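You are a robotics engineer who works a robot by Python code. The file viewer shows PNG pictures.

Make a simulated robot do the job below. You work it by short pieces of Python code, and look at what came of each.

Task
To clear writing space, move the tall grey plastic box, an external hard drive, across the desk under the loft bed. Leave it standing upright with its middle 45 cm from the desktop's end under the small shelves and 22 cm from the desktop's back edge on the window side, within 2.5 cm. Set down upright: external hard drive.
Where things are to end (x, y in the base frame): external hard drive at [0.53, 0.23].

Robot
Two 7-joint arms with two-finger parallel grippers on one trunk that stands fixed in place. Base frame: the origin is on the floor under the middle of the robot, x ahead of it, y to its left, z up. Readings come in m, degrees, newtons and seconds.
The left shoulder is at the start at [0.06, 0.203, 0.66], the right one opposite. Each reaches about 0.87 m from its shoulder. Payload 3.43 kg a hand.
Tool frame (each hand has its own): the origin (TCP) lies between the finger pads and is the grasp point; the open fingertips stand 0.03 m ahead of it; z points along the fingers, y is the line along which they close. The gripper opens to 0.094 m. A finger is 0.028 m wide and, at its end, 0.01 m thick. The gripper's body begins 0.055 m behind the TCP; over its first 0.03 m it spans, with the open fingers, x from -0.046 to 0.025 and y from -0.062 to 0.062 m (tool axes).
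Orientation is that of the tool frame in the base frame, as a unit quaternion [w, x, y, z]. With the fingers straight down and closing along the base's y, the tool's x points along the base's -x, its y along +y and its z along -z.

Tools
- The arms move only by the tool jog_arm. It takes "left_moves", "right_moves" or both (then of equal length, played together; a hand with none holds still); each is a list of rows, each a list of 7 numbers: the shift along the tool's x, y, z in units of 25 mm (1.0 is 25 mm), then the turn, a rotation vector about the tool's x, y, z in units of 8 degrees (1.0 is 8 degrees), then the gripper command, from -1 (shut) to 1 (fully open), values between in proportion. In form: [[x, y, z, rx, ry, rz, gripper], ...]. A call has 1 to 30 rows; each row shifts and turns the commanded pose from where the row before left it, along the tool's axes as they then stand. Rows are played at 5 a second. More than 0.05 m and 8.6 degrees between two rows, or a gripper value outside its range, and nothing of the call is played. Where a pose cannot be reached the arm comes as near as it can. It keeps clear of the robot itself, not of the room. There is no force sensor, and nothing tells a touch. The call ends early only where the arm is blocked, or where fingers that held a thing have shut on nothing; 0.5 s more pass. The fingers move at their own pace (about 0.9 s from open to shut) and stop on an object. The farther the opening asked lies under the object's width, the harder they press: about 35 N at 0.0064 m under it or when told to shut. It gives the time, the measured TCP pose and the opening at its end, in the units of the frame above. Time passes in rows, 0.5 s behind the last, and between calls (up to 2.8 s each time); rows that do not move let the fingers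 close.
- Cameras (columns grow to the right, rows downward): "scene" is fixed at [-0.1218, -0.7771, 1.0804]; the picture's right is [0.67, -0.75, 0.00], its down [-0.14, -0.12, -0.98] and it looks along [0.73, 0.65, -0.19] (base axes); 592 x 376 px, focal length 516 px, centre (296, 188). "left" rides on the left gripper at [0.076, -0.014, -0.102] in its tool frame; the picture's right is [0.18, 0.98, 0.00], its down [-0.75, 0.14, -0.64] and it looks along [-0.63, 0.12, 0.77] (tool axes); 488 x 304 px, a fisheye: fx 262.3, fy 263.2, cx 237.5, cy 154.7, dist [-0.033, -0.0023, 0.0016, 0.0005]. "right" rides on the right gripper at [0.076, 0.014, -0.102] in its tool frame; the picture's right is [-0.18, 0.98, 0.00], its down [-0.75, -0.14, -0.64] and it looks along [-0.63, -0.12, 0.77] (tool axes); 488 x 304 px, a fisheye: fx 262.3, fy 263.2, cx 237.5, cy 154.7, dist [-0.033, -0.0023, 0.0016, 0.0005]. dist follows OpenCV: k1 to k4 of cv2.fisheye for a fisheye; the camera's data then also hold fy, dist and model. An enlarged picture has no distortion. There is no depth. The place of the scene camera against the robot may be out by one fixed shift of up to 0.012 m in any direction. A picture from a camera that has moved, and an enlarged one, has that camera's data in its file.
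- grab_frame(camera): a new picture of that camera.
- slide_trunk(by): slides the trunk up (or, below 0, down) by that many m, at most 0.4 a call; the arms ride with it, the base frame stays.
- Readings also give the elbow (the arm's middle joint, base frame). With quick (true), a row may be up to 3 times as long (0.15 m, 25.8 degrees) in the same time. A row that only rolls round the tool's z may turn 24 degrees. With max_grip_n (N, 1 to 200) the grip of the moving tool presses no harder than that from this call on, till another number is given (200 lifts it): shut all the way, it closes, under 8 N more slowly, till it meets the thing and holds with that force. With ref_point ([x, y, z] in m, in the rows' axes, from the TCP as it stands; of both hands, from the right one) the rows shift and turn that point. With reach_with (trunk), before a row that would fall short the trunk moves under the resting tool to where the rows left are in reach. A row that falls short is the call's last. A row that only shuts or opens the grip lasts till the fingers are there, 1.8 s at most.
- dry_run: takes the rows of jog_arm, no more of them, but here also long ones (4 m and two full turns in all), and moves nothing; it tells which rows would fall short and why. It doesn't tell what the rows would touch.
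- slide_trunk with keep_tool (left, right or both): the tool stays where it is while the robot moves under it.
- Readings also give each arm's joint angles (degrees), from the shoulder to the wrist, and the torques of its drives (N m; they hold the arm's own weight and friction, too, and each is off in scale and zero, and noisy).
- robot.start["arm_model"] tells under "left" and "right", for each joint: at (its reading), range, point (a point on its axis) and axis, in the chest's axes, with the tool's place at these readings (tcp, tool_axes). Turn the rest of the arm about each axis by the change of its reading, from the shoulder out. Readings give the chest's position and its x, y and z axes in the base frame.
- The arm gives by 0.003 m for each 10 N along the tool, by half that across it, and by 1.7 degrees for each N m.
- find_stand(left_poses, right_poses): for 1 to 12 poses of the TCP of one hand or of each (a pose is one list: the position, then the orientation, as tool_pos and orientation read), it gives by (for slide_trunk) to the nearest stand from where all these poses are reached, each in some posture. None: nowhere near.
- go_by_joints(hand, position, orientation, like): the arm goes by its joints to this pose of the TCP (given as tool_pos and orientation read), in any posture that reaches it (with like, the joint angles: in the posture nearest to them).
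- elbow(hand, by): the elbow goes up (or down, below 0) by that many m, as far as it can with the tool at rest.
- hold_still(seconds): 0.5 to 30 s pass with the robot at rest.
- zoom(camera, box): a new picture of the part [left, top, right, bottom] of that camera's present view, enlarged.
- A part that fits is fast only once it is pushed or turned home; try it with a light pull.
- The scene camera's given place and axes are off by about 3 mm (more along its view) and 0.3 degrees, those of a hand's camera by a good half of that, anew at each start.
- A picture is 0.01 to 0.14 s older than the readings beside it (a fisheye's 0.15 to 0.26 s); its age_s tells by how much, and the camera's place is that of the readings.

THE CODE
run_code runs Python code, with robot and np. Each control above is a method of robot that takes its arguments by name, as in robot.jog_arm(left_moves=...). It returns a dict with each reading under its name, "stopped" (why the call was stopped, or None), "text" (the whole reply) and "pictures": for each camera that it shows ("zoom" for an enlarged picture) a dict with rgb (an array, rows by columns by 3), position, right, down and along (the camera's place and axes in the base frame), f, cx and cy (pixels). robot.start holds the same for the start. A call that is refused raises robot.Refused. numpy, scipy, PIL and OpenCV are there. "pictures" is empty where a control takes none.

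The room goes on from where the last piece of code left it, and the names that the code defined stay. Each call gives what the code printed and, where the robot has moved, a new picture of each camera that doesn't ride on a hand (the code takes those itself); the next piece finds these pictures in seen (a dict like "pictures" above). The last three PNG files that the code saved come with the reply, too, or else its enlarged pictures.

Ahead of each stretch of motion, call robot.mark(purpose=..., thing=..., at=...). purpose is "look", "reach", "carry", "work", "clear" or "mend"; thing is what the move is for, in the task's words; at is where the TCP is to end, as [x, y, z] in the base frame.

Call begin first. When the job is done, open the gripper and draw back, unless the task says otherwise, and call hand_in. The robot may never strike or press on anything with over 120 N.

Request:
begin()

```text
The code runs in /workdir/runs/start0.
t: 0.0
left_tool_pos: [0.3047, 0.0725, 0.9507]
left_orientation: [0.0, 0.0, 1.0, -0.001]
left_opening: 0.094
left_joint angles: [-49.5, 6.1, 0.8, 75.0, -13.9, 114.0, 46.4]
left_joint torques: [-3.59, -6.34, 2.59, -7.14, 0.1, -0.02, 0.03]
left_elbow: [0.1057, 0.2632, 0.9951]
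right_tool_pos: [0.2435, -0.4235, 0.9484]
right_orientation: [-0.001, 0.0, 1.0, 0.0]
right_opening: 0.094
right_joint angles: [65.6, -20.8, 27.3, 73.8, -6.6, 112.0, -42.0]
right_joint torques: [-0.65, -5.72, 0.87, -5.3, 0.09, 0.14, -0.01]
right_elbow: [0.0388, -0.2296, 1.005]
trunk travel left (down, up): [-0.215, 0.035]
chest position: [0.0017, -0.0007, 0.6598]
chest axes: [[1.0, 0.0, -0.0011], [0.0, 1.0, 0.0006], [0.0011, -0.0006, 1.0]]
at 0 s; pictures: scene
```

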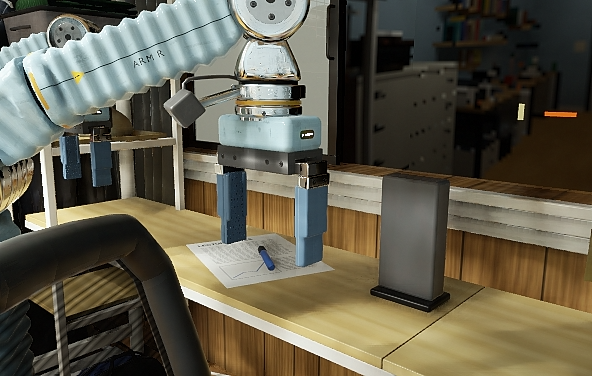

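```python
from PIL import Image
import json
print(robot.start.keys())
print(robot.start['arm_model'])
def info(p): print({k:(v if k!='rgb' else v.shape) for k,v in p.items()})
P={}
for c in ['scene','left','right']:
    r=robot.grab_frame(camera=c)
    p=r['pictures'][c]; P[c]=p; info(p)
    im=Image.fromarray(p['rgb']); im.resize((im.width*2,im.height*2),Image.LANCZOS).save(f'{c}0.png')
```

```text
dict_keys(['stopped', 'text', 't', 'left_tool_pos', 'left_orientation', 'left_opening', 'left_joint angles', 'left_joint torques', 'left_elbow', 'right_tool_pos', 'right_orientation', 'right_opening', 'right_joint angles', 'right_joint torques', 'right_elbow', 'trunk travel left (down, up)', 'chest position', 'chest axes', 'pictures', 'arm_model'])
{'left': {'at': [-49.55, 6.1, 0.8, 75.01, -13.94, 113.96, 46.36], 'range': [[-129.0, 129.0], [-84.0, 118.0], [-147.0, 147.0], [2.0, 147.0], [-164.0, 164.0], [-115.0, 115.0], [-172.0, 172.0]], 'point': [[0.0594, 0.1476, -0.151], [0.0593, 0.2032, 0.001], [0.0662, 0.2305, 0.1], [0.1057, 0.2667, 0.3371], [0.166, 0.2162, 0.4107], [0.3018, 0.0738, 0.4984], [0.3018, 0.0738, 0.4284]], 'axis': [[-0.0011, 0.3434, 0.9392], [0.7612, 0.6093, -0.222], [-0.0678, -0.2656, -0.9617], [0.7701, 0.5989, -0.2197], [-0.6302, 0.6611, -0.4071], [0.7237, 0.6902, 0.0004], [-0.0011, 0.0005, 1.0]], 'slides': [False, False, False, False, False, False, False], 'tcp': [0.302, 0.0737, 0.2934], 'tool_axes': [[-1.0, 0.0, -0.0011], [0.0, 1.0, -0.0005], [0.0011, -0.0005, -1.0]]}, 'right': {'at': [65.61, -20.81, 27.3, 73.77, -6.63, 111.97, -41.98], 'range': [[-129.0, 129.0], [-84.0, 118.0], [-147.0, 147.0], [2.0, 147.0], [-164.0, 164.0], [-115.0, 115.0], [-172.0, 172.0]], 'point': [[0.0594, -0.147, -0.1508], [0.0593, -0.2025, 0.0012], [0.044, -0.2041, 0.1031], [0.0363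, -0.2313, 0.3444], [0.0932, -0.2882, 0.4161], [0.2416, -0.4217, 0.497], [0.2417, -0.4218, 0.427]], 'axis': [[0.0011, 0.3424, -0.9396], [0.9106, 0.388, 0.1424], [-0.1478, -0.016, 0.9889], [0.6321, 0.7674, 0.1069], [0.689, -0.6198, 0.3757], [0.6689, 0.7434, -0.0002], [0.0011, -0.0012, -1.0]], 'slides': [False, False, False, False, False, False, False], 'tcp': [0.2418, -0.422, 0.292], 'tool_axes': [[-1.0, -0.0001, -0.0011], [-0.0001, 1.0, -0.0012], [0.0011, -0.0012, -1.0]]}}
{'position': array([-0.1218, -0.7771,  1.0804]), 'right': array([ 0.6658, -0.7462,  0.    ]), 'down': array([-0.139 , -0.124 , -0.9825]), 'along': array([ 0.7331,  0.6541, -0.1862]), 'f': 516.5, 'cx': 296.0, 'cy': 188.0, 'age_s': 0.085, 'rgb': (376, 592, 3)}
{'position': array([0.2278, 0.0586, 1.0516]), 'right': array([-1.837e-01,  9.830e-01, -8.000e-04]), 'down': array([0.7531, 0.1413, 0.6426]), 'along': array([ 0.6317,  0.1175, -0.7663]), 'f': 262.3, 'cx': 237.5, 'cy': 154.7, 'fy': 263.2, 'dist': array([-0.033 , -0.0023,  0.0016,  0.0005]), 'model': 'fisheye', 'age_s': 0.234, 'rgb': (304, 488, 3)}
{'position': array([ 0.1668, -0.4087,  1.0523]), 'right': array([ 1.841e-01,  9.829e-01, -1.000e-04]), 'down': array([ 0.7538, -0.1411,  0.6417]), 'along': array([ 0.6308, -0.1182, -0.7669]), 'f': 262.3, 'cx': 237.5, 'cy': 154.7, 'fy': 263.2, 'dist': array([-0.033 , -0.0023,  0.0016,  0.0005]), 'model': 'fisheye', 'age_s': 0.187, 'rgb': (304, 488, 3)}
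at 0 s; pictures: scene0.png, left0.png, right0.png
```

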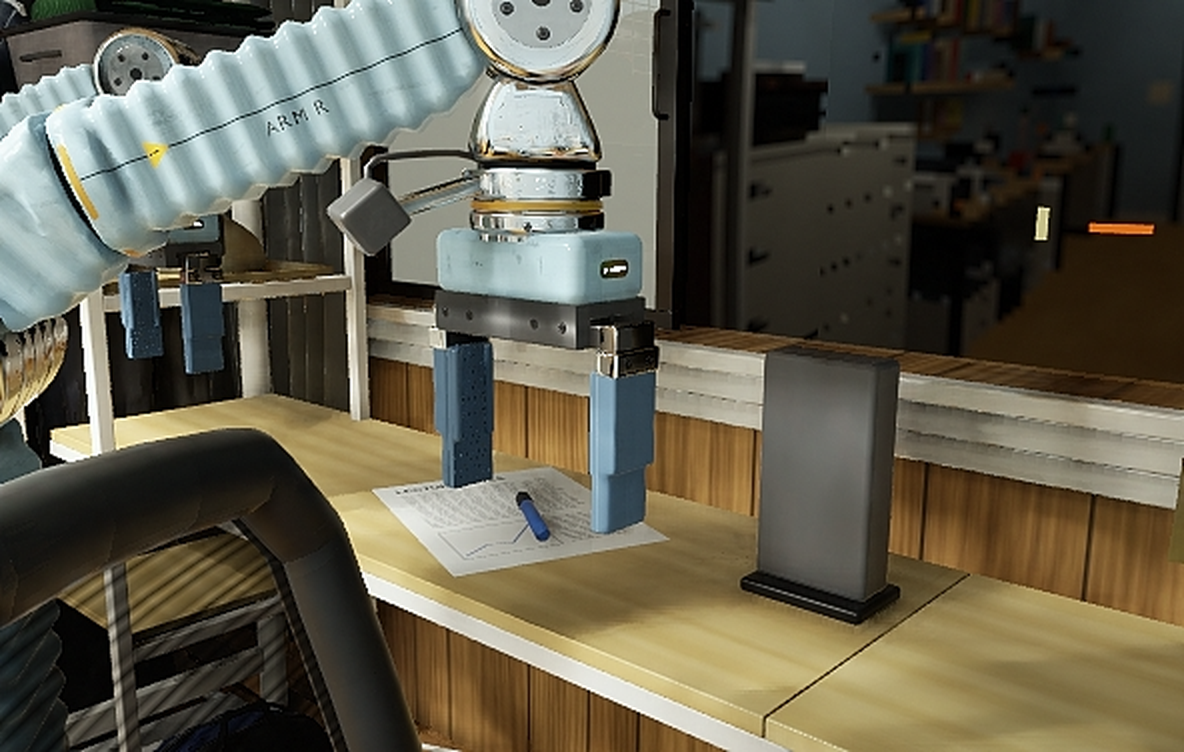

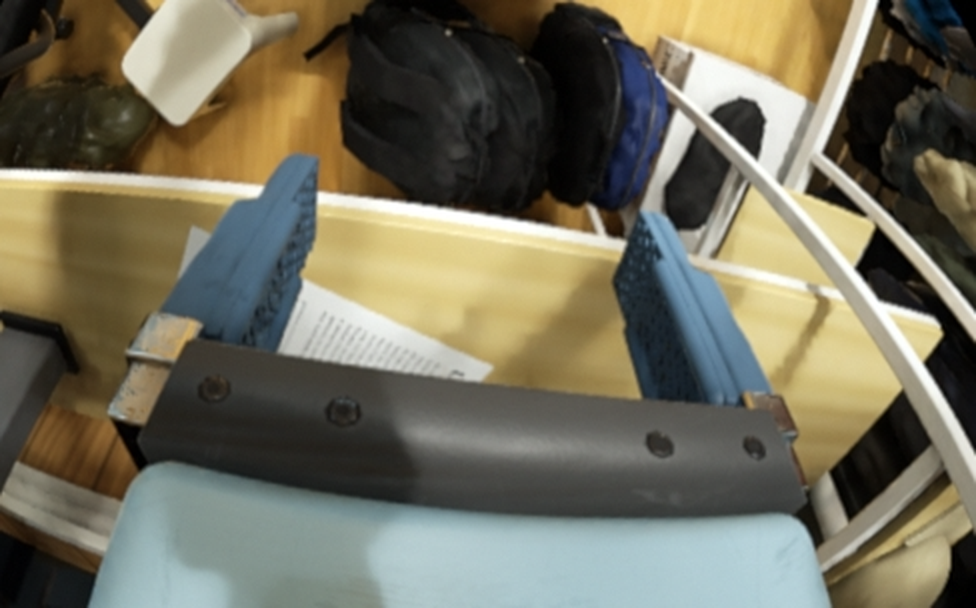

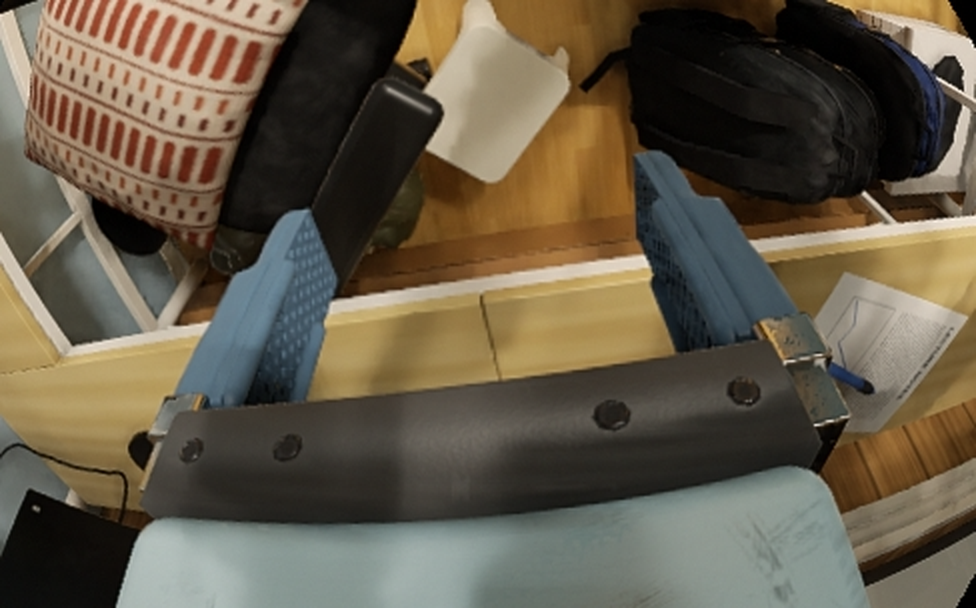

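```python
import cv2
def zoom(cam,box,name,scale=1):
    r=robot.zoom(camera=cam,box=box); p=r['pictures']['zoom']
    im=Image.fromarray(p['rgb'])
    if scale!=1: im=im.resize((int(im.width*scale),int(im.height*scale)),Image.LANCZOS)
    im.save(name+'.png'); P[name]=p; info(p); return p
zoom('scene',[340,160,500,330],'zd',2)
zoom('scene',[170,210,350,310],'zp',2)
zoom('scene',[0,110,230,260],'zs',2)
```

```text
{'position': array([-0.1218, -0.7771,  1.0804]), 'right': array([ 0.6658, -0.7462,  0.    ]), 'down': array([-0.139 , -0.124 , -0.9825]), 'along': array([ 0.7331,  0.6541, -0.1862]), 'f': 1142.4, 'cx': 21.7, 'cy': 61.9, 'age_s': 0.085, 'rgb': (376, 592, 3)}
{'position': array([-0.1218, -0.7771,  1.0804]), 'right': array([ 0.6658, -0.7462,  0.    ]), 'down': array([-0.139 , -0.124 , -0.9825]), 'along': array([ 0.7331,  0.6541, -0.1862]), 'f': 1698.8, 'cx': 414.4, 'cy': -48.8, 'age_s': 0.085, 'rgb': (376, 592, 3)}
{'position': array([-0.1218, -0.7771,  1.0804]), 'right': array([ 0.6658, -0.7462,  0.    ]), 'down': array([-0.139 , -0.124 , -0.9825]), 'along': array([ 0.7331,  0.6541, -0.1862]), 'f': 1294.8, 'cx': 742.0, 'cy': 195.5, 'age_s': 0.085, 'rgb': (376, 592, 3)}
at 0 s; pictures: zd.png, zp.png, zs.png
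```

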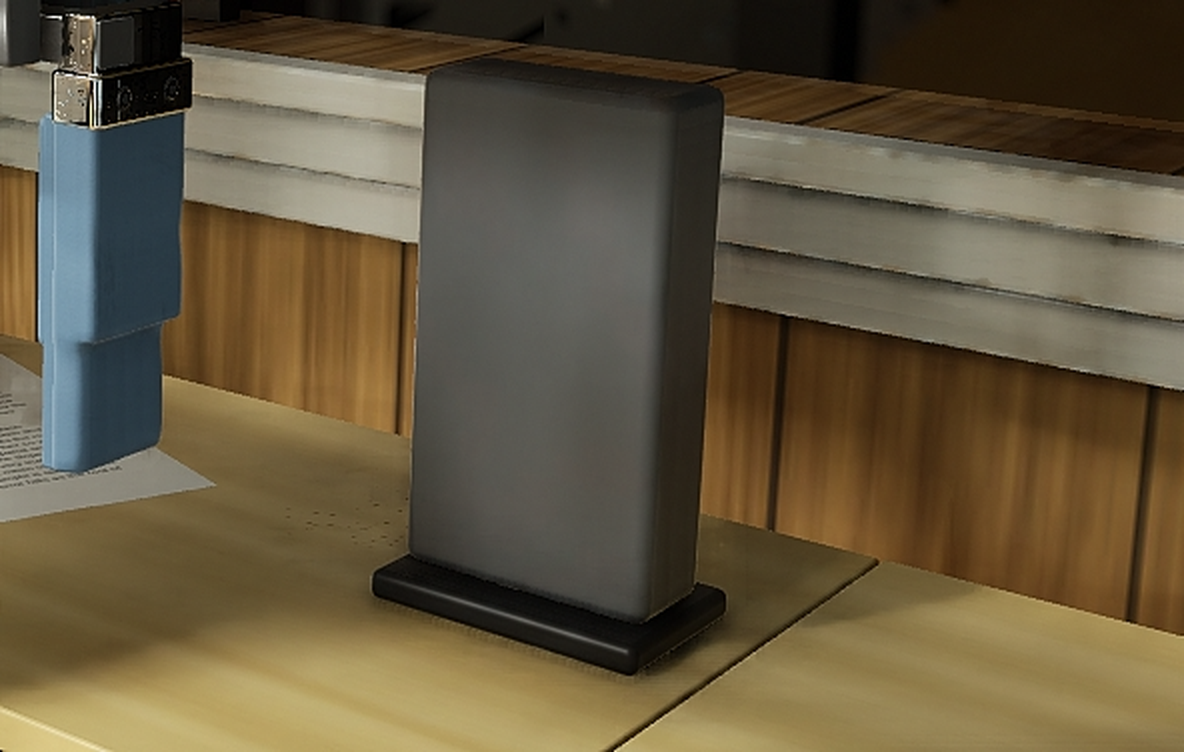

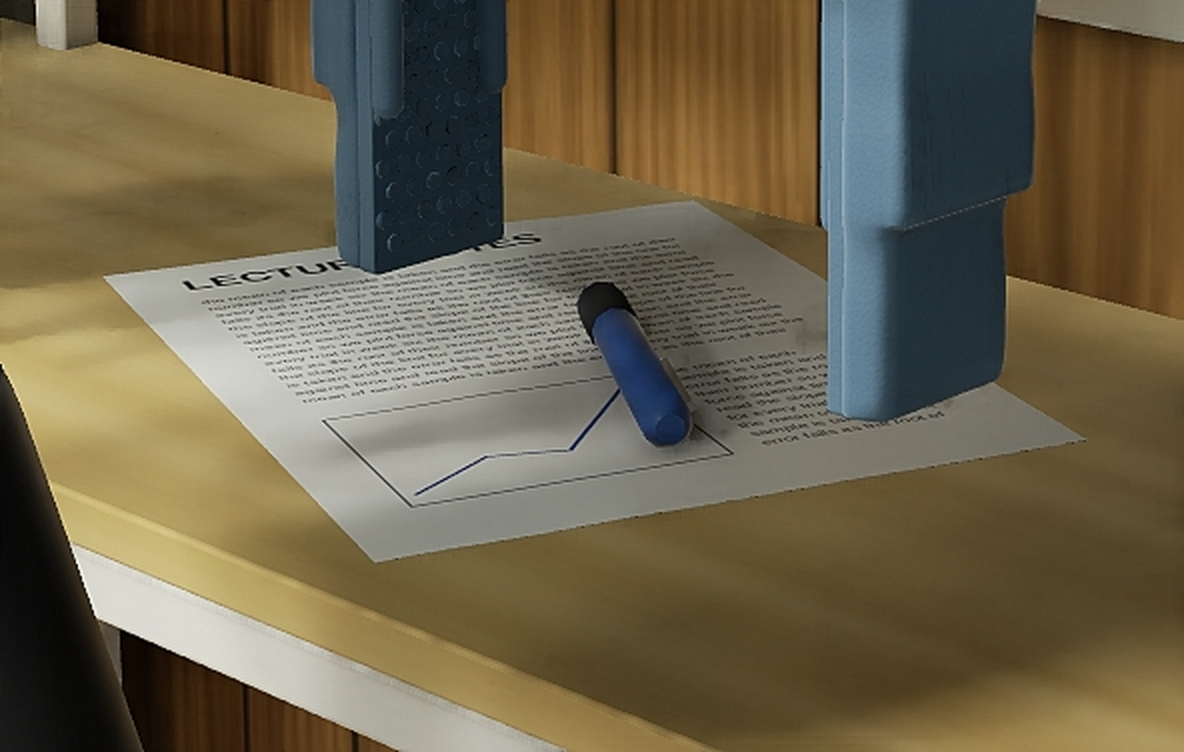

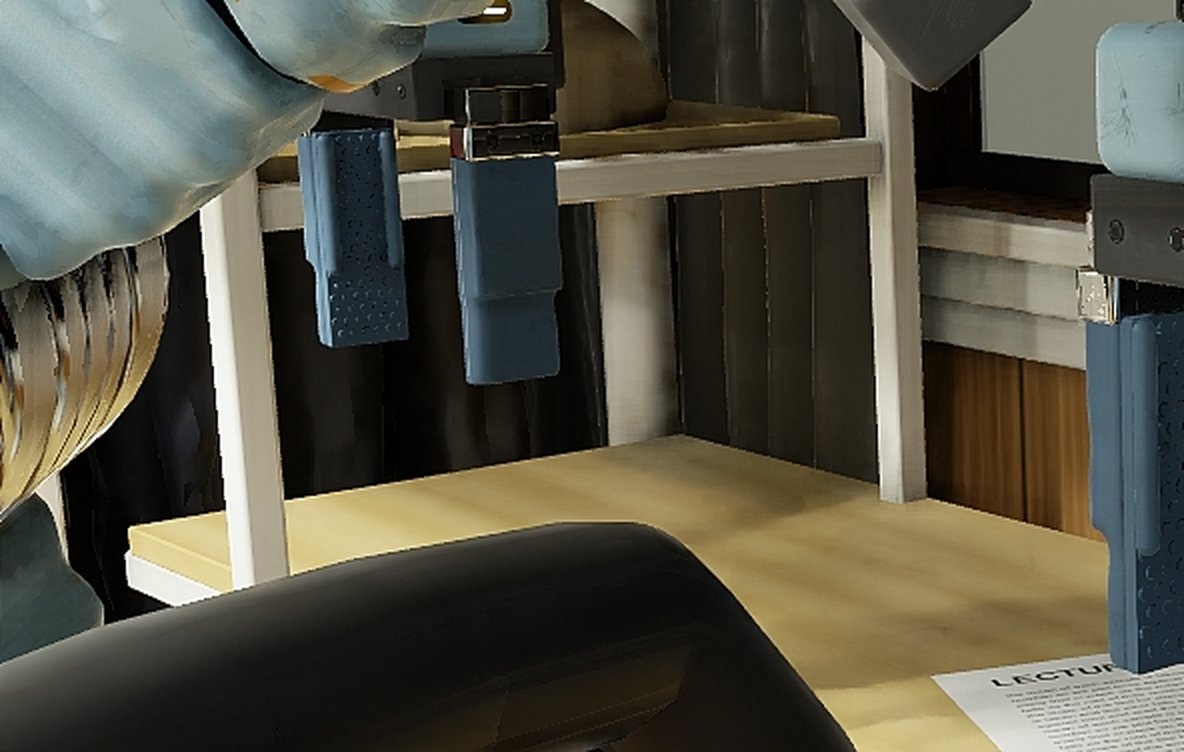

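```python
zoom('right',[390,120,488,230],'zr',2)
zoom('left',[0,130,90,260],'zl',2)
zoom('left',[80,95,270,210],'zl2',2)
```

```text
{'position': array([ 0.1668, -0.4087,  1.0523]), 'right': array([ 1.841e-01,  9.829e-01, -1.000e-04]), 'down': array([ 0.7538, -0.1411,  0.6417]), 'along': array([ 0.6308, -0.1182, -0.7669]), 'f': 519.7, 'cx': -347.6, 'cy': 173.6, 'age_s': 0.187, 'rgb': (488, 488, 3)}
{'position': array([0.2278, 0.0586, 1.0516]), 'right': array([-1.837e-01,  9.830e-01, -8.000e-04]), 'down': array([0.7531, 0.1413, 0.6426]), 'along': array([ 0.6317,  0.1175, -0.7663]), 'f': 563.2, 'cx': 849.0, 'cy': 95.7, 'age_s': 0.234, 'rgb': (488, 488, 3)}
{'position': array([0.2278, 0.0586, 1.0516]), 'right': array([-1.837e-01,  9.830e-01, -8.000e-04]), 'down': array([0.7531, 0.1413, 0.6426]), 'along': array([ 0.6317,  0.1175, -0.7663]), 'f': 581.0, 'cx': 414.0, 'cy': 249.7, 'age_s': 0.234, 'rgb': (488, 488, 3)}
at 0 s; pictures: zr.png, zl.png, zl2.png
```

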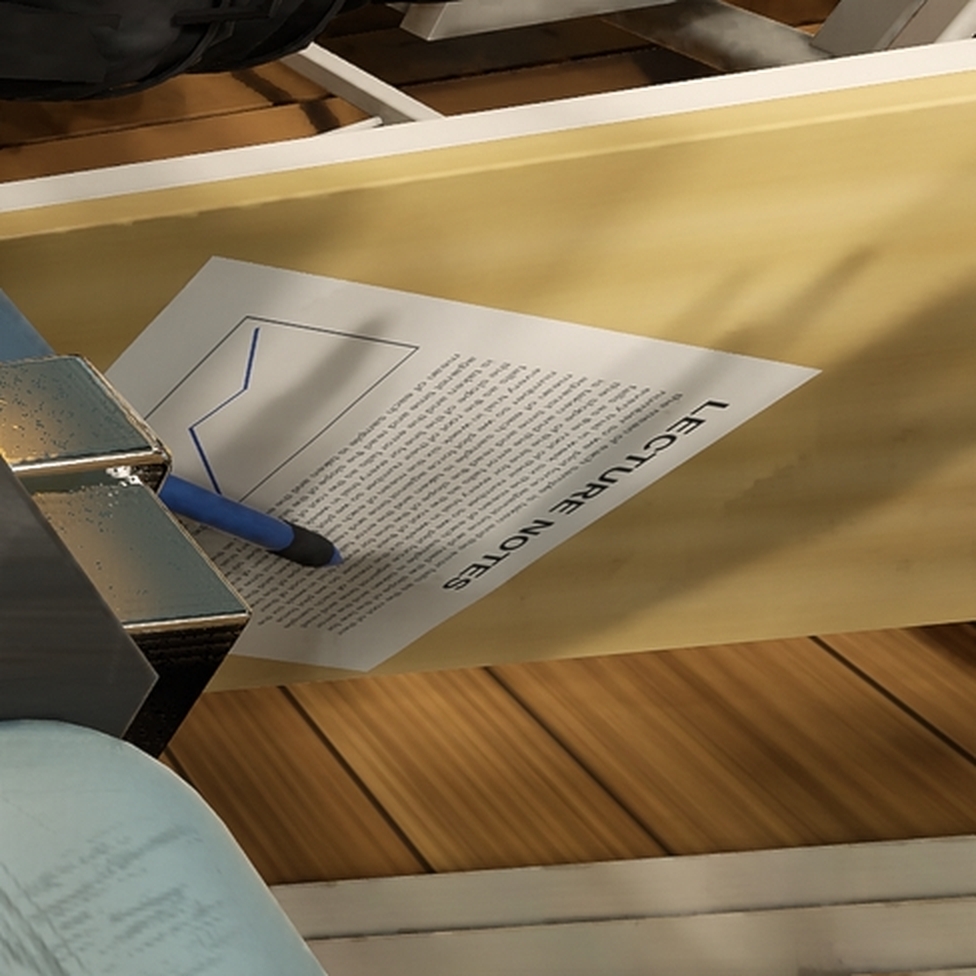

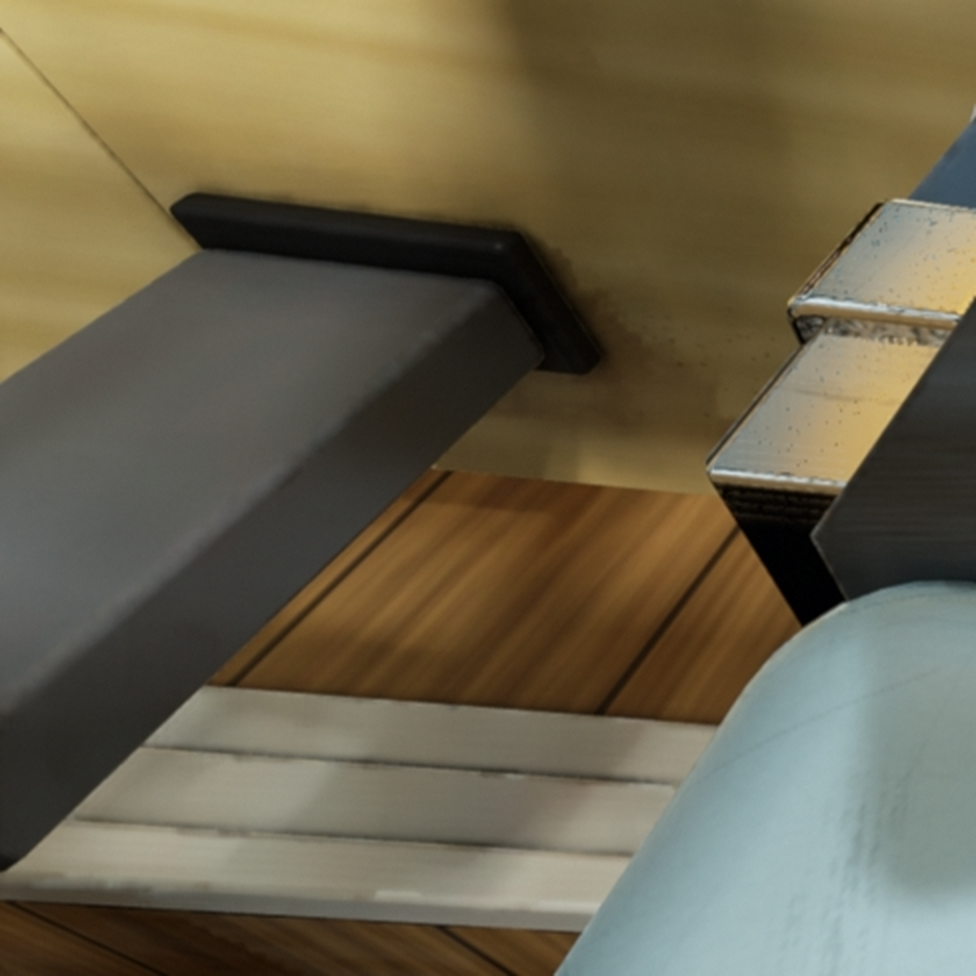

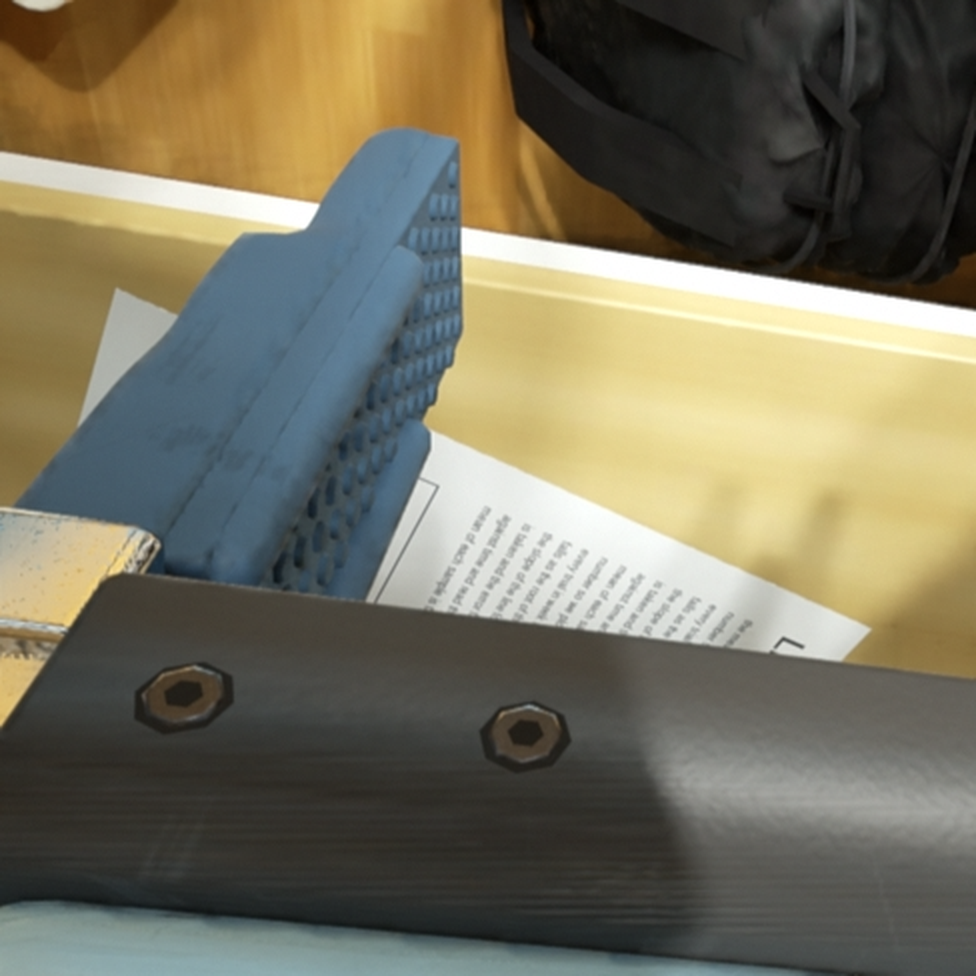

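```python
def ray(n,u,v,s=2):
    p=P[n]; u=u/s; v=v/s
    if p.get('model')=='fisheye':
        K=np.array([[p['f'],0,p['cx']],[0,p['fy'],p['cy']],[0,0,1]])
        x,y=cv2.fisheye.undistortPoints(np.array([[[u,v]]],float),K,np.array(p['dist']))[0,0]
    else:
        x=(u-p['cx'])/p['f']; y=(v-p['cy'])/p['f']
    d=p['right']*x+p['down']*y+p['along']
    return np.array(p['position']),d/np.linalg.norm(d)
def tri(*obs):
    A=np.zeros((3,3));b=np.zeros(3);R=[ray(*o) for o in obs]
    for o,d in R:
        M=np.eye(3)-np.outer(d,d);A+=M;b+=M@o
    X=np.linalg.solve(A,b)
    return X.round(4),[round(float(np.linalg.norm(np.cross(X-o,d))),4) for o,d in R]
def onz(n,u,v,z,s=2):
    o,d=ray(n,u,v,s); return (o+d*(z-o[2])/d[2]).round(4)
def proj(n,X,s=2):
    p=P[n]; d=np.array(X)-p['position']; c=np.array([d@p['right'],d@p['down'],d@p['along']])
    if p.get('model')=='fisheye':
        K=np.array([[p['f'],0,p['cx']],[0,p['fy'],p['cy']],[0,0,1]])
        return cv2.fisheye.distortPoints((c[:2]/c[2]).reshape(1,1,2),K,np.array(p['dist']))[0,0]*s
    return np.array([p['cx']+p['f']*c[0]/c[2],p['cy']+p['f']*c[1]/c[2]])*s
print('BL',tri(('zp',377,562),('zr',213,256),('zl2',117,288)), tri(('zr',213,256),('zl2',117,288)))
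print('TL',tri(('zp',104,276),('zr',822,371),('zl2',871,629)), tri(('zr',822,371),('zl2',871,629)))
print('TR',tri(('zp',695,200),('zr',369,671)))
print('foot front-right',tri(('zd',634,675),('zl',190,192)))
print('foot front-left',tri(('zd',373,595),('zl',522,231)))
```

```text
BL (array([ 0.44  , -0.1205,  0.7403]), [0.0044, 0.0033, 0.0016]) (array([ 0.443 , -0.122 ,  0.7388]), [0.0001, 0.0001])
TL (array([0.5402, 0.1337, 0.744 ]), [0.005, 0.0044, 0.001]) (array([0.5457, 0.1345, 0.7408]), [0.0005, 0.0005])
TR (array([0.7246, 0.0401, 0.7503]), [0.002, 0.002])
foot front-right (array([ 0.5841, -0.4285,  0.7393]), [0.0015, 0.0015])
foot front-left (array([ 0.5828, -0.3193,  0.7396]), [0.0013, 0.0013])
at 0 s; pictures: none, as the robot has not moved
```

```python
from scipy.optimize import least_squares
from scipy.spatial.transform import Rotation as Rot
obs={'BL':[('zp',377,562),('zr',213,256),('zl2',117,288)],
'TL':[('zp',104,276),('zr',822,371),('zl2',871,629)],
'TR':[('zp',695,200),('zr',369,671)],
'b1':[('zp',322,420),('zr',418,348),('zl2',437,485)],
'b2':[('zp',413,507),('zr',247,317)],
'g':[('zp',571,450),('zr',191,430)],
'f1':[('zd',634,675),('zl',190,192)],
'f2':[('zd',373,595),('zl',522,231)]}
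camof={'zp':0,'zd':0,'zs':0,'scene':0,'zr':1,'right':1,'zl':2,'zl2':2,'left':2}
def proj2(n,X,c,s=2):
    p=P[n]; R=Rot.from_rotvec(c[3:]).as_matrix()
    d=R.T@(np.array(X)-p['position']-c[:3]); cc=np.array([d@p['right'],d@p['down'],d@p['along']])
    return np.array([p['cx']+p['f']*cc[0]/cc[2],p['cy']+p['f']*cc[1]/cc[2]])*s
keys=list(obs)
def res(x):
    C=x[:18].reshape(3,6); z=x[18]; XY=x[19:].reshape(-1,2); r=[]
    for k,xy in zip(keys,XY):
        for n,u,v in obs[k]:
            r+=list((proj2(n,[*xy,z],C[camof[n]])-[u,v])/(6 if k[0]=='f' else 1.5))
    r+=list(C[0,:3]/0.007)+list(C[0,3:]/np.radians(.3))
    for i in (1,2): r+=list(C[i,:3]/0.002)+list(C[i,3:]/np.radians(.2))
    return np.array(r)
x0=np.r_[np.zeros(18),0.74,np.concatenate([tri(*obs[k])[0][:2] for k in keys])]
s=least_squares(res,x0); C=s.x[:18].reshape(3,6); ZD=s.x[18]
print(C[:,:3].round(4),np.degrees(C[:,3:]).round(2),ZD,s.x[19:].reshape(-1,2).round(4),s.cost)
def ray2(n,u,v):
    o,d=ray(n,u,v); c=C[camof[n]]; return o+c[:3],Rot.from_rotvec(c[3:]).apply(d)
def onp(n,u,v,val,ax=2):
    o,d=ray2(n,u,v); return (o+d*(val-o[ax])/d[ax]).round(4)
for nm,a in [('foot FR',('zd',634,675)),('foot FL',('zd',372,595)),('foot BR',('zd',727,611)),('foot BL',('zl',603,357)),('seam back',('zd',879,561)),('back edge',('zd',200,385)),('back corner',('zs',680,435)),('front corner',('zs',130,526)),('post back',('zs',903,503)),('paperBR',('zp',1086,440)),('pen',('zp',668,445))]:
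    print(nm,onp(*a,ZD))
```

```text
[[ 0.0099  0.0018 -0.002 ]
 [-0.0003 -0.0008 -0.0005]
 [-0.0006  0.0007  0.0007]] [[-0.32 -0.02 -0.11]
 [-0.11  0.07 -0.11]
 [ 0.08  0.03  0.07]] 0.7361817374043929 [[ 0.4446 -0.1226]
 [ 0.5497  0.1374]
 [ 0.7517  0.0561]
 [ 0.5063 -0.0275]
 [ 0.4775 -0.0997]
 [ 0.5387 -0.0995]
 [ 0.5888 -0.4327]
 [ 0.5884 -0.3235]] 5.325861358982034
foot FR [ 0.5903 -0.4315  0.7362]
foot FL [ 0.5887 -0.3229  0.7362]
foot BR [ 0.6658 -0.4306  0.7362]
foot BL [ 0.6603 -0.3239  0.7362]
seam back [ 0.7539 -0.4534  0.7362]
back edge [ 0.7553 -0.1106  0.7362]
back corner [0.7547 0.6774 0.7362]
front corner [0.4228 0.6827 0.7362]
post back [0.7389 0.4196 0.7362]
paperBR [ 0.6456 -0.2047  0.7362]
pen [ 0.5603 -0.1173  0.7362]
at 0 s; pictures: none, as the robot has not moved
```

```python
zoom('scene',[365,160,465,223],'zt',2); camof['zt']=0
zoom('scene',[360,260,460,323],'zb',2); camof['zb']=0
zoom('scene',[250,0,592,260],'zw',2); camof['zw']=0
```

```text
{'position': array([-0.1218, -0.7771,  1.0804]), 'right': array([ 0.6658, -0.7462,  0.    ]), 'down': array([-0.139 , -0.124 , -0.9825]), 'along': array([ 0.7331,  0.6541, -0.1862]), 'f': 3057.8, 'cx': -408.5, 'cy': 167.3, 'age_s': 0.085, 'rgb': (376, 592, 3)}
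{'position': array([-0.1218, -0.7771,  1.0804]), 'right': array([ 0.6658, -0.7462,  0.    ]), 'down': array([-0.139 , -0.124 , -0.9825]), 'along': array([ 0.7331,  0.6541, -0.1862]), 'f': 3057.8, 'cx': -378.9, 'cy': -424.7, 'age_s': 0.085, 'rgb': (376, 592, 3)}
{'position': array([-0.1218, -0.7771,  1.0804]), 'right': array([ 0.6658, -0.7462,  0.    ]), 'down': array([-0.139 , -0.124 , -0.9825]), 'along': array([ 0.7331,  0.6541, -0.1862]), 'f': 747.0, 'cx': 163.9, 'cy': 271.9, 'age_s': 0.085, 'rgb': (376, 592, 3)}
at 0 s; pictures: zt.png, zb.png, zw.png
```

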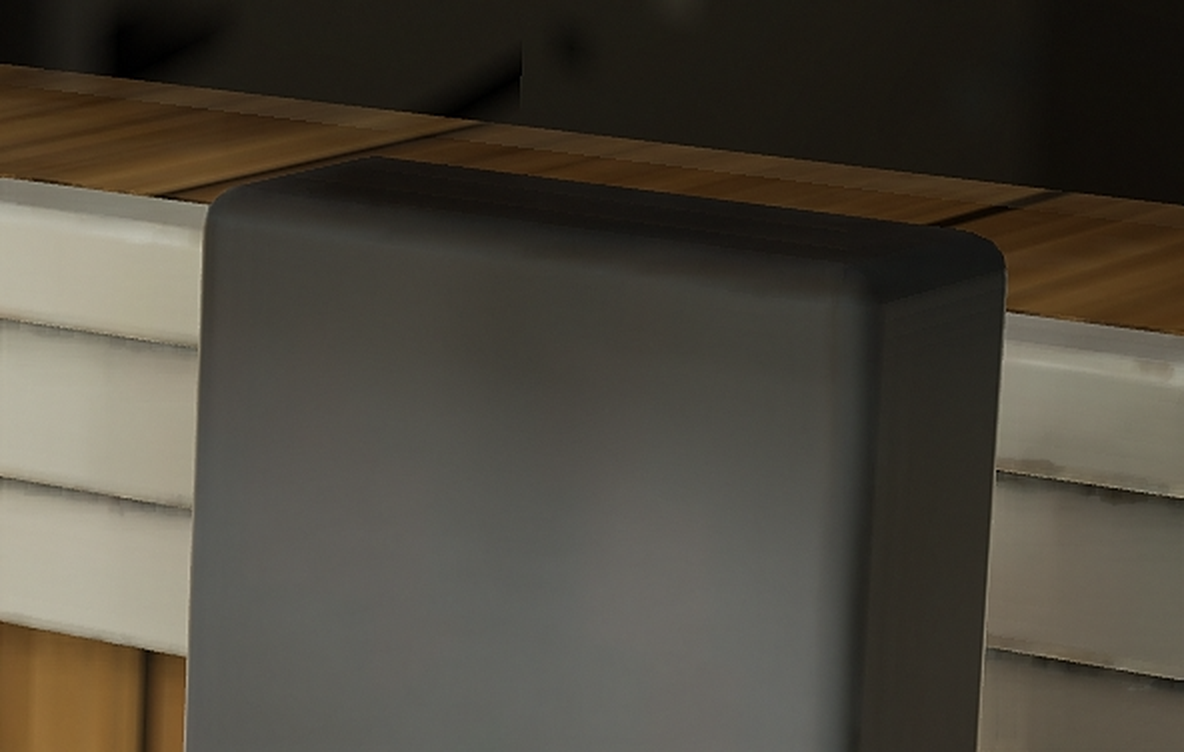

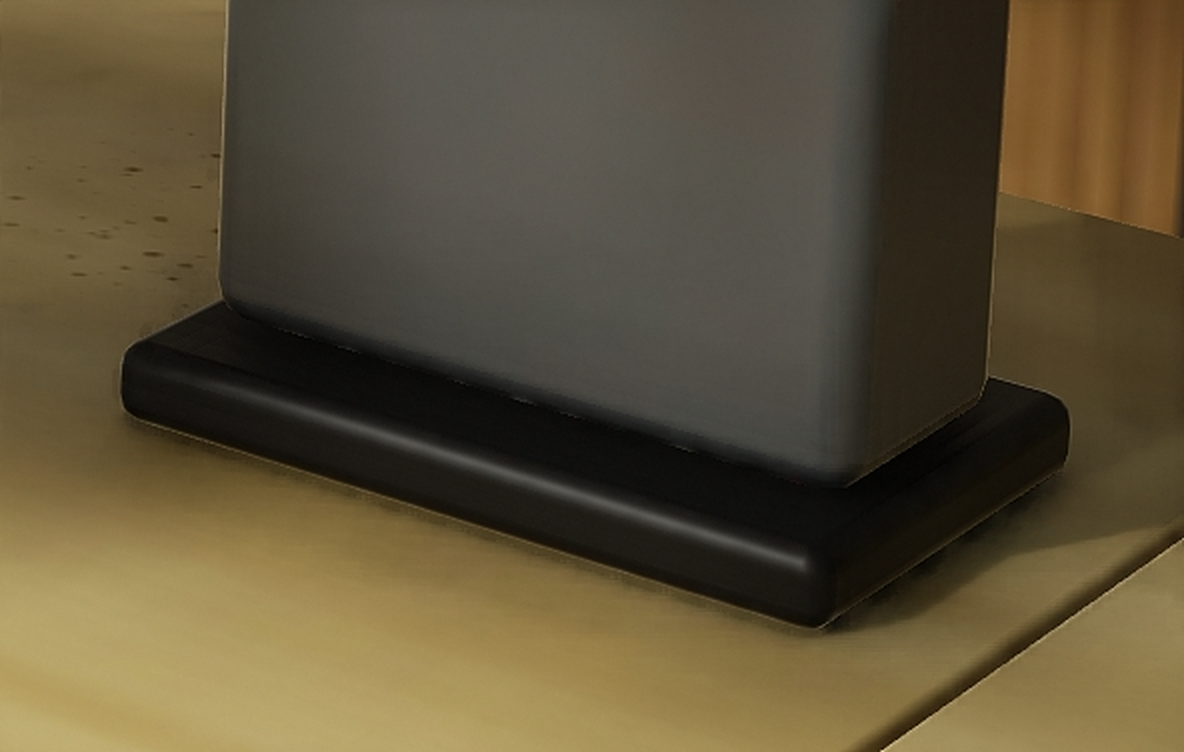

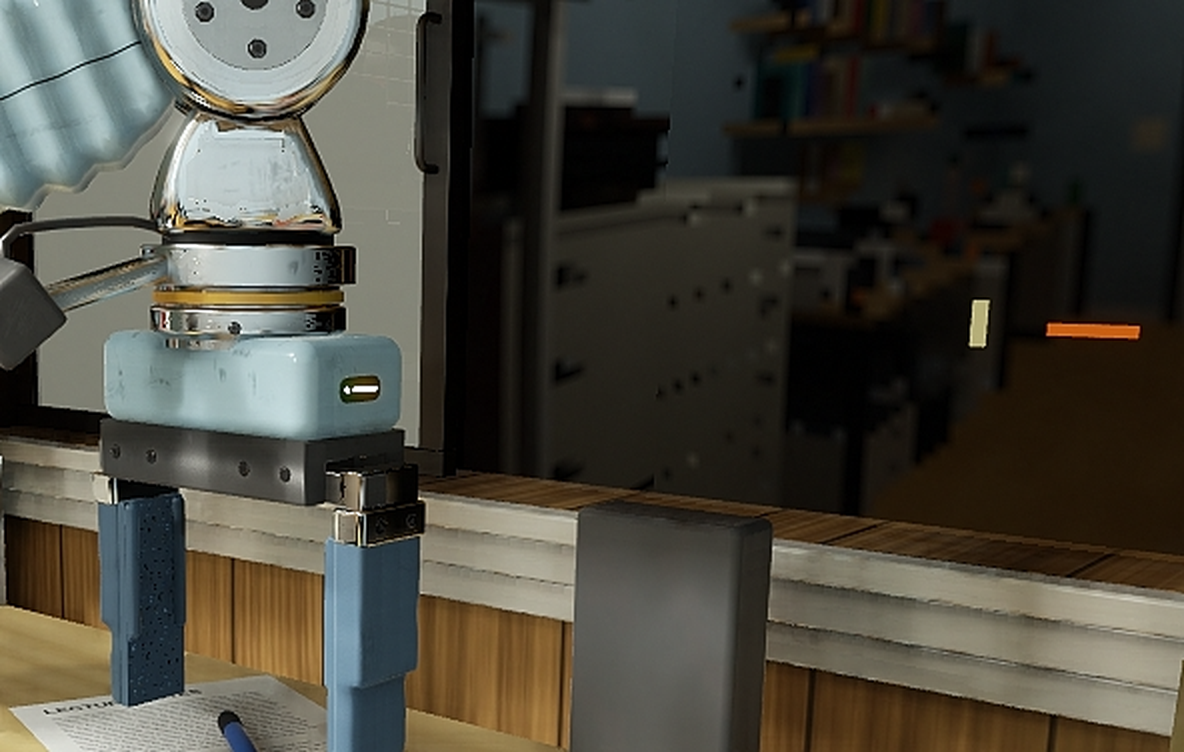

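```python
body=[('zt',204,240),('zt',187,700),('zt',1006,300),('zt',981,700),('zt',450,166),('zt',900,221),('zt',290,172),('zb',228,20),('zb',219,270),('zb',1008,20),('zb',989,350),
('zl',100,316),('zl',10,378),('zl',500,408),('zl',205,684),('zl',60,822)]
foot=[('zb',121,385),('zb',200,441),('zb',750,609),('zb',880,588),('zb',1030,490),('zb',1070,425),('zb',1020,383),('zb',180,321),
('zl',250,198),('zl',470,224),('zl',560,290),('zl',590,338),('zl',560,372),('zl',185,230)]
ts=np.linspace(0.4,1.2,3200)
def sd(o,d,c,yaw,half,r):
    X=o+ts[:,None]*d-c; X=Rot.from_euler('z',-yaw).apply(X)
    q=np.abs(X)-(half-r); return (np.linalg.norm(np.maximum(q,0),axis=1)+np.minimum(q.max(1),0)-r).min()
def rb(x):
    cx,cy,yaw,t,w,h,T,W,H=x; r=[]
    for a in body: r.append(sd(*ray2(*a),np.array([cx,cy,ZD+(h+H)/2]),yaw,np.array([t,w,h-H])/2,0.006))
    for a in foot: r.append(sd(*ray2(*a),np.array([cx,cy,ZD+H/2]),yaw,np.array([T,W,H])/2,0.003))
    return np.array(r)*1000
s=least_squares(rb,[0.626,-0.377,0,0.045,0.1,0.2,0.075,0.11,0.012],diff_step=None,x_scale=0.01)
print(s.x.round(4),np.degrees(s.x[2]),s.fun.round(1)); BOX=s.x
# sill: lines along y -> intersect the planes from two cameras
def line_y(a,b):
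    (o1,d1),(o2,d2)=ray2(*a),ray2(*b)
    t=np.linalg.solve(np.array([[d1[0],-d2[0]],[d1[2],-d2[2]]]),(o2-o1)[[0,2]]); return (o1+t[0]*d1).round(3)
print('sill top front',line_y(('zt',100,189),('zl',300,916)),'sill bottom',line_y(('zt',100,640),('zl',400,701)))
print(onp('zt',100,189,0.75,0),onp('zl',300,916,0.75,0),onp('zt',100,640,0.75,0),onp('zl',400,701,0.75,0))
print('shelf',onp('zs',870,160,0.42,1),onp('zs',270,210,0.42,1),onp('zs',255,580,0.42,1))
```

```text
[ 0.6246 -0.3776  0.0093  0.045   0.1009  0.2034  0.0758  0.1109  0.0104] 0.5329045075121223 [-0.1 -0.1  0.  -0.  -0.1 -0.   0.2 -0.1 -0.1 -0.1  0.1  0.1 -0.3  1.5
 -0.4 -0.7 -0.3  0.6  0.3  0.   0.5 -0.3  0.2  0.1  0.1  0.1  0.3 -0.2
 -0.4  0. ]
sill top front [ 0.852 -0.15   0.888] sill bottom [ 0.851 -0.154  0.801]
[ 0.75   -0.2168  0.908 ] [ 0.75   -0.3331  0.9147] [ 0.75   -0.2198  0.8304] [ 0.75   -0.3595  0.842 ]
shelf [0.7263 0.42   0.9318] [0.3997 0.42   0.9329] [0.3785 0.42   0.7626]
at 0 s; pictures: none, as the robot has not moved
```

```python
AM=robot.start['arm_model']; CH=np.array(robot.start['chest position']); CA=np.array(robot.start['chest axes']).T
def fk(h,q,dz=0):
    m=AM[h]; R=np.eye(3); t=np.zeros(3); pts=[]
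    for i in range(7):
        p=np.array(m['point'][i]); a=np.array(m['axis'][i]); a=a/np.linalg.norm(a)
        pts.append(R@p+t)
        Ri=Rot.from_rotvec(a*np.radians(q[i]-m['at'][i])).as_matrix()
        t=R@(p-Ri@p)+t; R=R@Ri
    o=CH+[0,0,dz]
    return CA@(R@np.array(m['tcp'])+t)+o, CA@R@np.array(m['tool_axes']).T, np.array(pts)@CA.T+o
def Rg(a,yaw,up):
    # fingers head in direction yaw (deg from +x), a deg from straight down; up: camera on the upper side
    R0=np.diag([-1.,1,-1])
    R=Rot.from_euler('z',yaw,degrees=True).as_matrix()@Rot.from_euler('y',-a,degrees=True).as_matrix()@R0
    return R@np.diag([-1.,-1,1]) if up else R
def quat(R):
    x,y,z,w=Rot.from_matrix(R).as_quat(); return [w,x,y,z]
def ik(h,p,R,q0,dz=0):
    rg=np.array(AM[h]['range'])
    def f(q):
        pp,RR,_=fk(h,q,dz); return np.r_[(pp-p)*1000,np.degrees(Rot.from_matrix(RR.T@R).as_rotvec())*3,(q-q0)*0.03]
    s=least_squares(f,np.clip(q0,rg[:,0]+.1,rg[:,1]-.1),bounds=(rg[:,0],rg[:,1])); return s.x,np.linalg.norm(s.fun[:6])
q0=np.array(robot.start['right_joint angles'])
_,_,pts=fk('right',q0); print(pts.round(3),np.linalg.norm(pts[3]-pts[1]),np.linalg.norm(pts[5]-pts[3]))
for a in (45,55,60,65,70,75,80):
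  for up in (0,1):
    R=Rg(a,-89.5,up); p=np.array([0.6246,-0.365,0.885])
    w=p-0.205*R[:,2]
    r=robot.find_stand(right_poses=[[*map(float,p),*map(float,quat(R))]])
    print(a,up,round(np.linalg.norm(w-pts[1]),3),r['text'][:200].replace('\n',' | '))
```

```text
[[ 0.061 -0.148  0.509]
 [ 0.061 -0.203  0.661]
 [ 0.046 -0.205  0.763]
 [ 0.038 -0.232  1.004]
 [ 0.095 -0.289  1.076]
 [ 0.244 -0.423  1.156]
 [ 0.244 -0.423  1.086]] 0.34517367365324214 0.31888424545086225
45 0 0.673 by: None
45 1 0.673 by: None
55 0 0.658 by: None
55 1 0.658 by: None
60 0 0.65 by: None
60 1 0.65 by: None
65 0 0.643 by: None
65 1 0.643 by: None
70 0 0.635 by: None
70 1 0.635 by: None
75 0 0.628 by: 0.0
75 1 0.628 by: 0.0
80 0 0.62 by: 0.0
80 1 0.62 by: 0.0
at 0 s; pictures: scene
```

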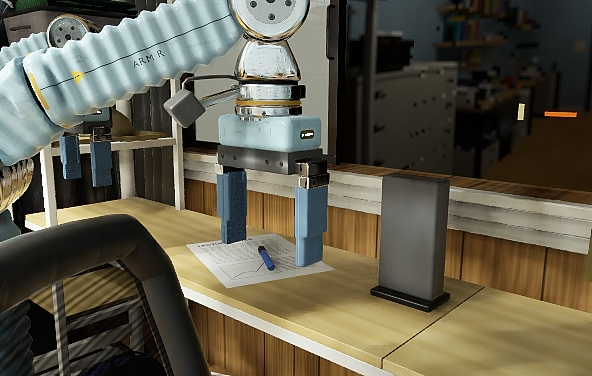

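```python
def pose(r,h='right'):
    w,x,y,z=r[h+'_orientation']; return np.array(r[h+'_tool_pos']),Rot.from_quat([x,y,z,w]).as_matrix()
def rows_of(p,R,poses,g):
    rows=[]
    for i,(p2,R2) in enumerate(poses):
        gi=g[i] if hasattr(g,'__len__') else g
        rows.append([*map(float,R.T@(p2-p)/0.025),*map(float,np.degrees(Rot.from_matrix(R.T@R2).as_rotvec())/8),float(gi)]); p,R=np.array(p2),R2
    return rows
p0,R0=pose(robot.start)
for up in (0,1):
    a=80; z=0.87
    W=[(np.array([0.6246,-0.27,z+0.015]),Rg(a,-89.5,up)),(np.array([0.6246,-0.365,z]),Rg(a,-89.5,up)),(np.array([0.62,-0.365,z+.05]),Rg(a,-89.5,up)),
       (np.array([0.6,-0.1,z+.05]),Rg(a,0,up)),(np.array([0.56,0.1,z+.05]),Rg(a,50,up)),(np.array([0.53,0.218,z+.05]),Rg(a,90,up)),(np.array([0.53,0.218,z]),Rg(a,90,up))]
    for n in (2,len(W)):
        r=robot.dry_run(right_moves=rows_of(p0,R0,W[:n],1)); print(up,n,r['text'])
    q=q0.copy(); p,R=p0,R0
    for p2,R2 in W:
        rv=Rot.from_matrix(R.T@R2).as_rotvec()
        for s_ in np.linspace(0,1,15)[1:]:
            q,e=ik('right',p+(p2-p)*s_,R@Rot.from_rotvec(rv*s_).as_matrix(),q)
        p,R=p2,R2; print('   ',q.round(0),round(e,1),fk('right',q)[2][[3,5]].round(3).tolist())
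```

```text
0 2 every row is in reach
0 7 every row is in reach
    [129. -69.  90.  58. -26.  76.  80.] 13.9 [[0.291, -0.032, 0.853], [0.602, -0.067, 0.916]]
    [129. -64.  90.  72. -33.  59.  86.] 26.6 [[0.283, -0.052, 0.878], [0.583, -0.158, 0.901]]
    [129. -60.  90.  67. -35.  63.  81.] 27.7 [[0.276, -0.068, 0.895], [0.577, -0.159, 0.947]]
    [ 86. -40.  86. 105. -52.  -5.  71.] 0.0 [[0.081, -0.087, 0.985], [0.398, -0.1, 0.956]]
    [100. -29. 115.  96. -81. -35.  81.] 0.0 [[0.125, -0.14, 0.994], [0.43, -0.055, 0.956]]
    [122. -47. 132.  65. -86. -74.  90.] 0.0 [[0.227, -0.081, 0.938], [0.53, 0.016, 0.956]]
    [122. -47. 133.  73. -83. -73.  81.] 0.0 [[0.227, -0.077, 0.936], [0.53, 0.016, 0.906]]
1 2 right hand would fall short: row 1, 2 (row 1: joint 1 at its end (1 is at the shoulder); short by 0.095 m and 27.0 degrees; another posture of the arm reaches the last pose; with reach_with the robot looks for a place from which the rows are in reach)
1 7 right hand would fall short: row 1, 2, 3, 4 (row 1: joint 1 at its end (1 is at the shoulder); short by 0.095 m and 27.0 degrees; another posture of the arm reaches the last pose; with reach_with the robot looks for a place from which the rows are in reach)
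    [ 129.  -69.   90.   58.  -26.   76. -100.] 13.8 [[0.291, -0.032, 0.853], [0.602, -0.067, 0.916]]
    [129. -64.  90.  72. -33.  59. -94.] 26.6 [[0.283, -0.052, 0.878], [0.583, -0.158, 0.901]]
    [129. -60.  90.  67. -35.  63. -99.] 27.6 [[0.276, -0.068, 0.895], [0.577, -0.159, 0.947]]
    [  86.  -40.   86.  105.  -52.   -5. -109.] 0.0 [[0.081, -0.087, 0.985], [0.398, -0.1, 0.956]]
    [100. -29. 115.  96. -81. -35. -99.] 0.0 [[0.125, -0.14, 0.994], [0.43, -0.055, 0.956]]
    [122. -47. 131.  65. -86. -74. -90.] 0.0 [[0.227, -0.081, 0.938], [0.53, 0.016, 0.956]]
    [122. -47. 133.  73. -83. -73. -99.] 0.0 [[0.227, -0.077, 0.936], [0.53, 0.016, 0.906]]
at 0 s; pictures: scene
```

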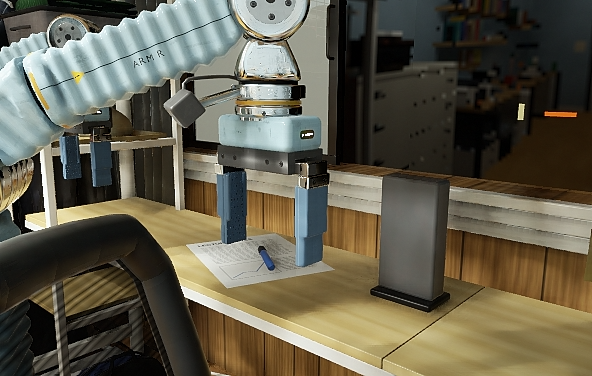

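```python
print({k:v for k,v in r.items() if k!='pictures'})
rng=np.random.default_rng(0)
rg=np.array(AM['right']['range'])
def sols(p,R,n=60,dz=0):
    out=[]
    for i in range(n):
        q,e=ik('right',p,R,rng.uniform(rg[:,0],rg[:,1]),dz)
        if e<0.5: out.append((q,fk('right',q,dz)[2][3]))
    out.sort(key=lambda t:(t[0][1]>0,-t[1][2]))
    for q,e in out: print(q.round(0),e.round(3))
sols(np.array([0.6246,-0.365,0.87]),Rg(80,-89.5,0),90)
```

```text
{'stopped': None, 'text': 'right hand would fall short: row 1, 2, 3, 4 (row 1: joint 1 at its end (1 is at the shoulder); short by 0.095 m and 27.0 degrees; another posture of the arm reaches the last pose; with reach_with the robot looks for a place from which the rows are in reach)', 'right hand would fall short': 'row 1, 2, 3, 4 (row 1: joint 1 at its end (1 is at the shoulder); short by 0.095 m and 27.0 degrees; another posture of the arm reaches the last pose; with reach_with the robot looks for a place from which the rows are in reach)'}
[-26.  44. -29.  57. 100. -93. -83.] [ 0.305 -0.187  0.905]
[-26.  44. -29.  57. 100. -92. -83.] [ 0.305 -0.186  0.905]
[-25.  44. -27.  57.  99. -93. -83.] [ 0.305 -0.19   0.905]
[-24.  44. -25.  57.  97. -94. -83.] [ 0.305 -0.194  0.904]
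[-23.  43. -22.  57.  95. -95. -83.] [ 0.306 -0.198  0.904]
[-21.  43. -17.  57. -87.  97.  97.] [ 0.307 -0.205  0.903]
[-20.  43. -15.  57. -89.  98.  97.] [ 0.307 -0.209  0.903]
[-32.  47. -43.  57. 110. -87. -84.] [ 0.304 -0.162  0.903]
[-17.  42. -11.  57. -92.  99.  97.] [ 0.308 -0.215  0.901]
[ -13.   42.   -2.   57.   83. -102.  -83.] [ 0.311 -0.229  0.898]
[-12.  42.  -0.  57. -98. 103.  97.] [ 0.311 -0.231  0.897]
[-36.  51. -56.  57. 120. -82. -87.] [ 0.305 -0.137  0.896]
[ -11.   42.    2.   57.   80. -104.  -83.] [ 0.312 -0.235  0.895]
[  -8.   42.    8.   57.   77. -106.  -83.] [ 0.314 -0.243  0.892]
[  -7.   42.   11.   57.   75. -107.  -84.] [ 0.316 -0.247  0.89 ]
[-39.  55. -65.  57. -52.  78.  91.] [ 0.307 -0.12   0.888]
[  -5.   43.   15.   57.   72. -108.  -84.] [ 0.317 -0.253  0.887]
[-41.  59. -74.  57. -44.  75.  88.] [ 0.311 -0.104  0.878]
[   1.   44.   27.   57.   63. -112.  -86.] [ 0.323 -0.268  0.876]
[   1.   44.   27.   57. -117.  112.   94.] [ 0.323 -0.268  0.876]
[   2.   44.   30.   57. -118.  113.   94.] [ 0.324 -0.271  0.873]
[-41.  60. -77.  57. -40.  74.  86.] [ 0.312 -0.098  0.873]
[-41.  61. -78.  57. -40.  74.  86.] [ 0.312 -0.097  0.872]
[   4.   45.   35.   57. -122.  115.   92.] [ 0.327 -0.277  0.868]
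[   4.   45.   35.   57. -122.  115.   92.] [ 0.327 -0.277  0.868]
[   4.   45.   35.   57.   58. -115.  -88.] [ 0.327 -0.277  0.868]
[   4.   45.   35.   57.   58. -115.  -88.] [ 0.327 -0.277  0.867]
[   4.   45.   35.   57.   58. -115.  -88.] [ 0.327 -0.277  0.867]
[-42.  65. -86.  57. -30.  71.  82.] [ 0.318 -0.083  0.858]
[ -42.   66.  -90.   57.  153.  -70. -100.] [ 0.32  -0.079  0.852]
[-42.  70. -97.  57. -18.  69.  76.] [ 0.326 -0.069  0.837]
[ -36.   84. -124.   57. -164.  -68. -121.] [ 0.352 -0.057  0.775]
[ -36.   84. -124.   57. -164.  -68. -121.] [ 0.352 -0.057  0.775]
[ -36.   84. -124.   57. -164.  -68. -121.] [ 0.352 -0.057  0.775]
[ -36.   84. -124.   57. -164.  -68. -121.] [ 0.352 -0.057  0.775]
[ -36.   84. -124.   57. -164.  -68. -121.] [ 0.352 -0.057  0.775]
[ -36.   84. -124.   57. -164.  -68. -121.] [ 0.352 -0.057  0.775]
[ -36.   84. -124.   57. -164.  -68. -121.] [ 0.352 -0.057  0.775]
[ -36.   85. -126.   57. -162.  -69. -122.] [ 0.354 -0.057  0.771]
[ -32.   89. -138.   57.   32.   71.   52.] [ 0.366 -0.065  0.745]
[ -31.   89. -138.   57.   32.   72.   52.] [ 0.366 -0.065  0.744]
[  9.  87. 131.  57. 122. 115.  42.] [ 0.402 -0.245  0.69 ]
[  9.  87. 131.  57. 122. 115.  42.] [ 0.402 -0.245  0.69 ]
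[ 10.  87. 131.  57. 122. 115.  42.] [ 0.402 -0.245  0.69 ]
[  5.  91. 143.  57. 110. 109.  39.] [ 0.405 -0.22   0.679]
[   5.   92.  144.   57.  -72. -108. -141.] [ 0.406 -0.216  0.678]
[  3.  92. 147.  57. 106. 107.  38.] [ 0.406 -0.209  0.677]
[  3.  92. 147.  57. 106. 107.  38.] [ 0.406 -0.209  0.677]
[  3.  92. 147.  57. 106. 107.  38.] [ 0.406 -0.209  0.677]
[  3.  92. 147.  57. 106. 107.  38.] [ 0.406 -0.209  0.677]
[  3.  92. 147.  57. 106. 107.  38.] [ 0.406 -0.209  0.676]
[  3.  92. 147.  57. 106. 107.  38.] [ 0.406 -0.21   0.676]
at 0 s; pictures: none, as the robot has not moved
```

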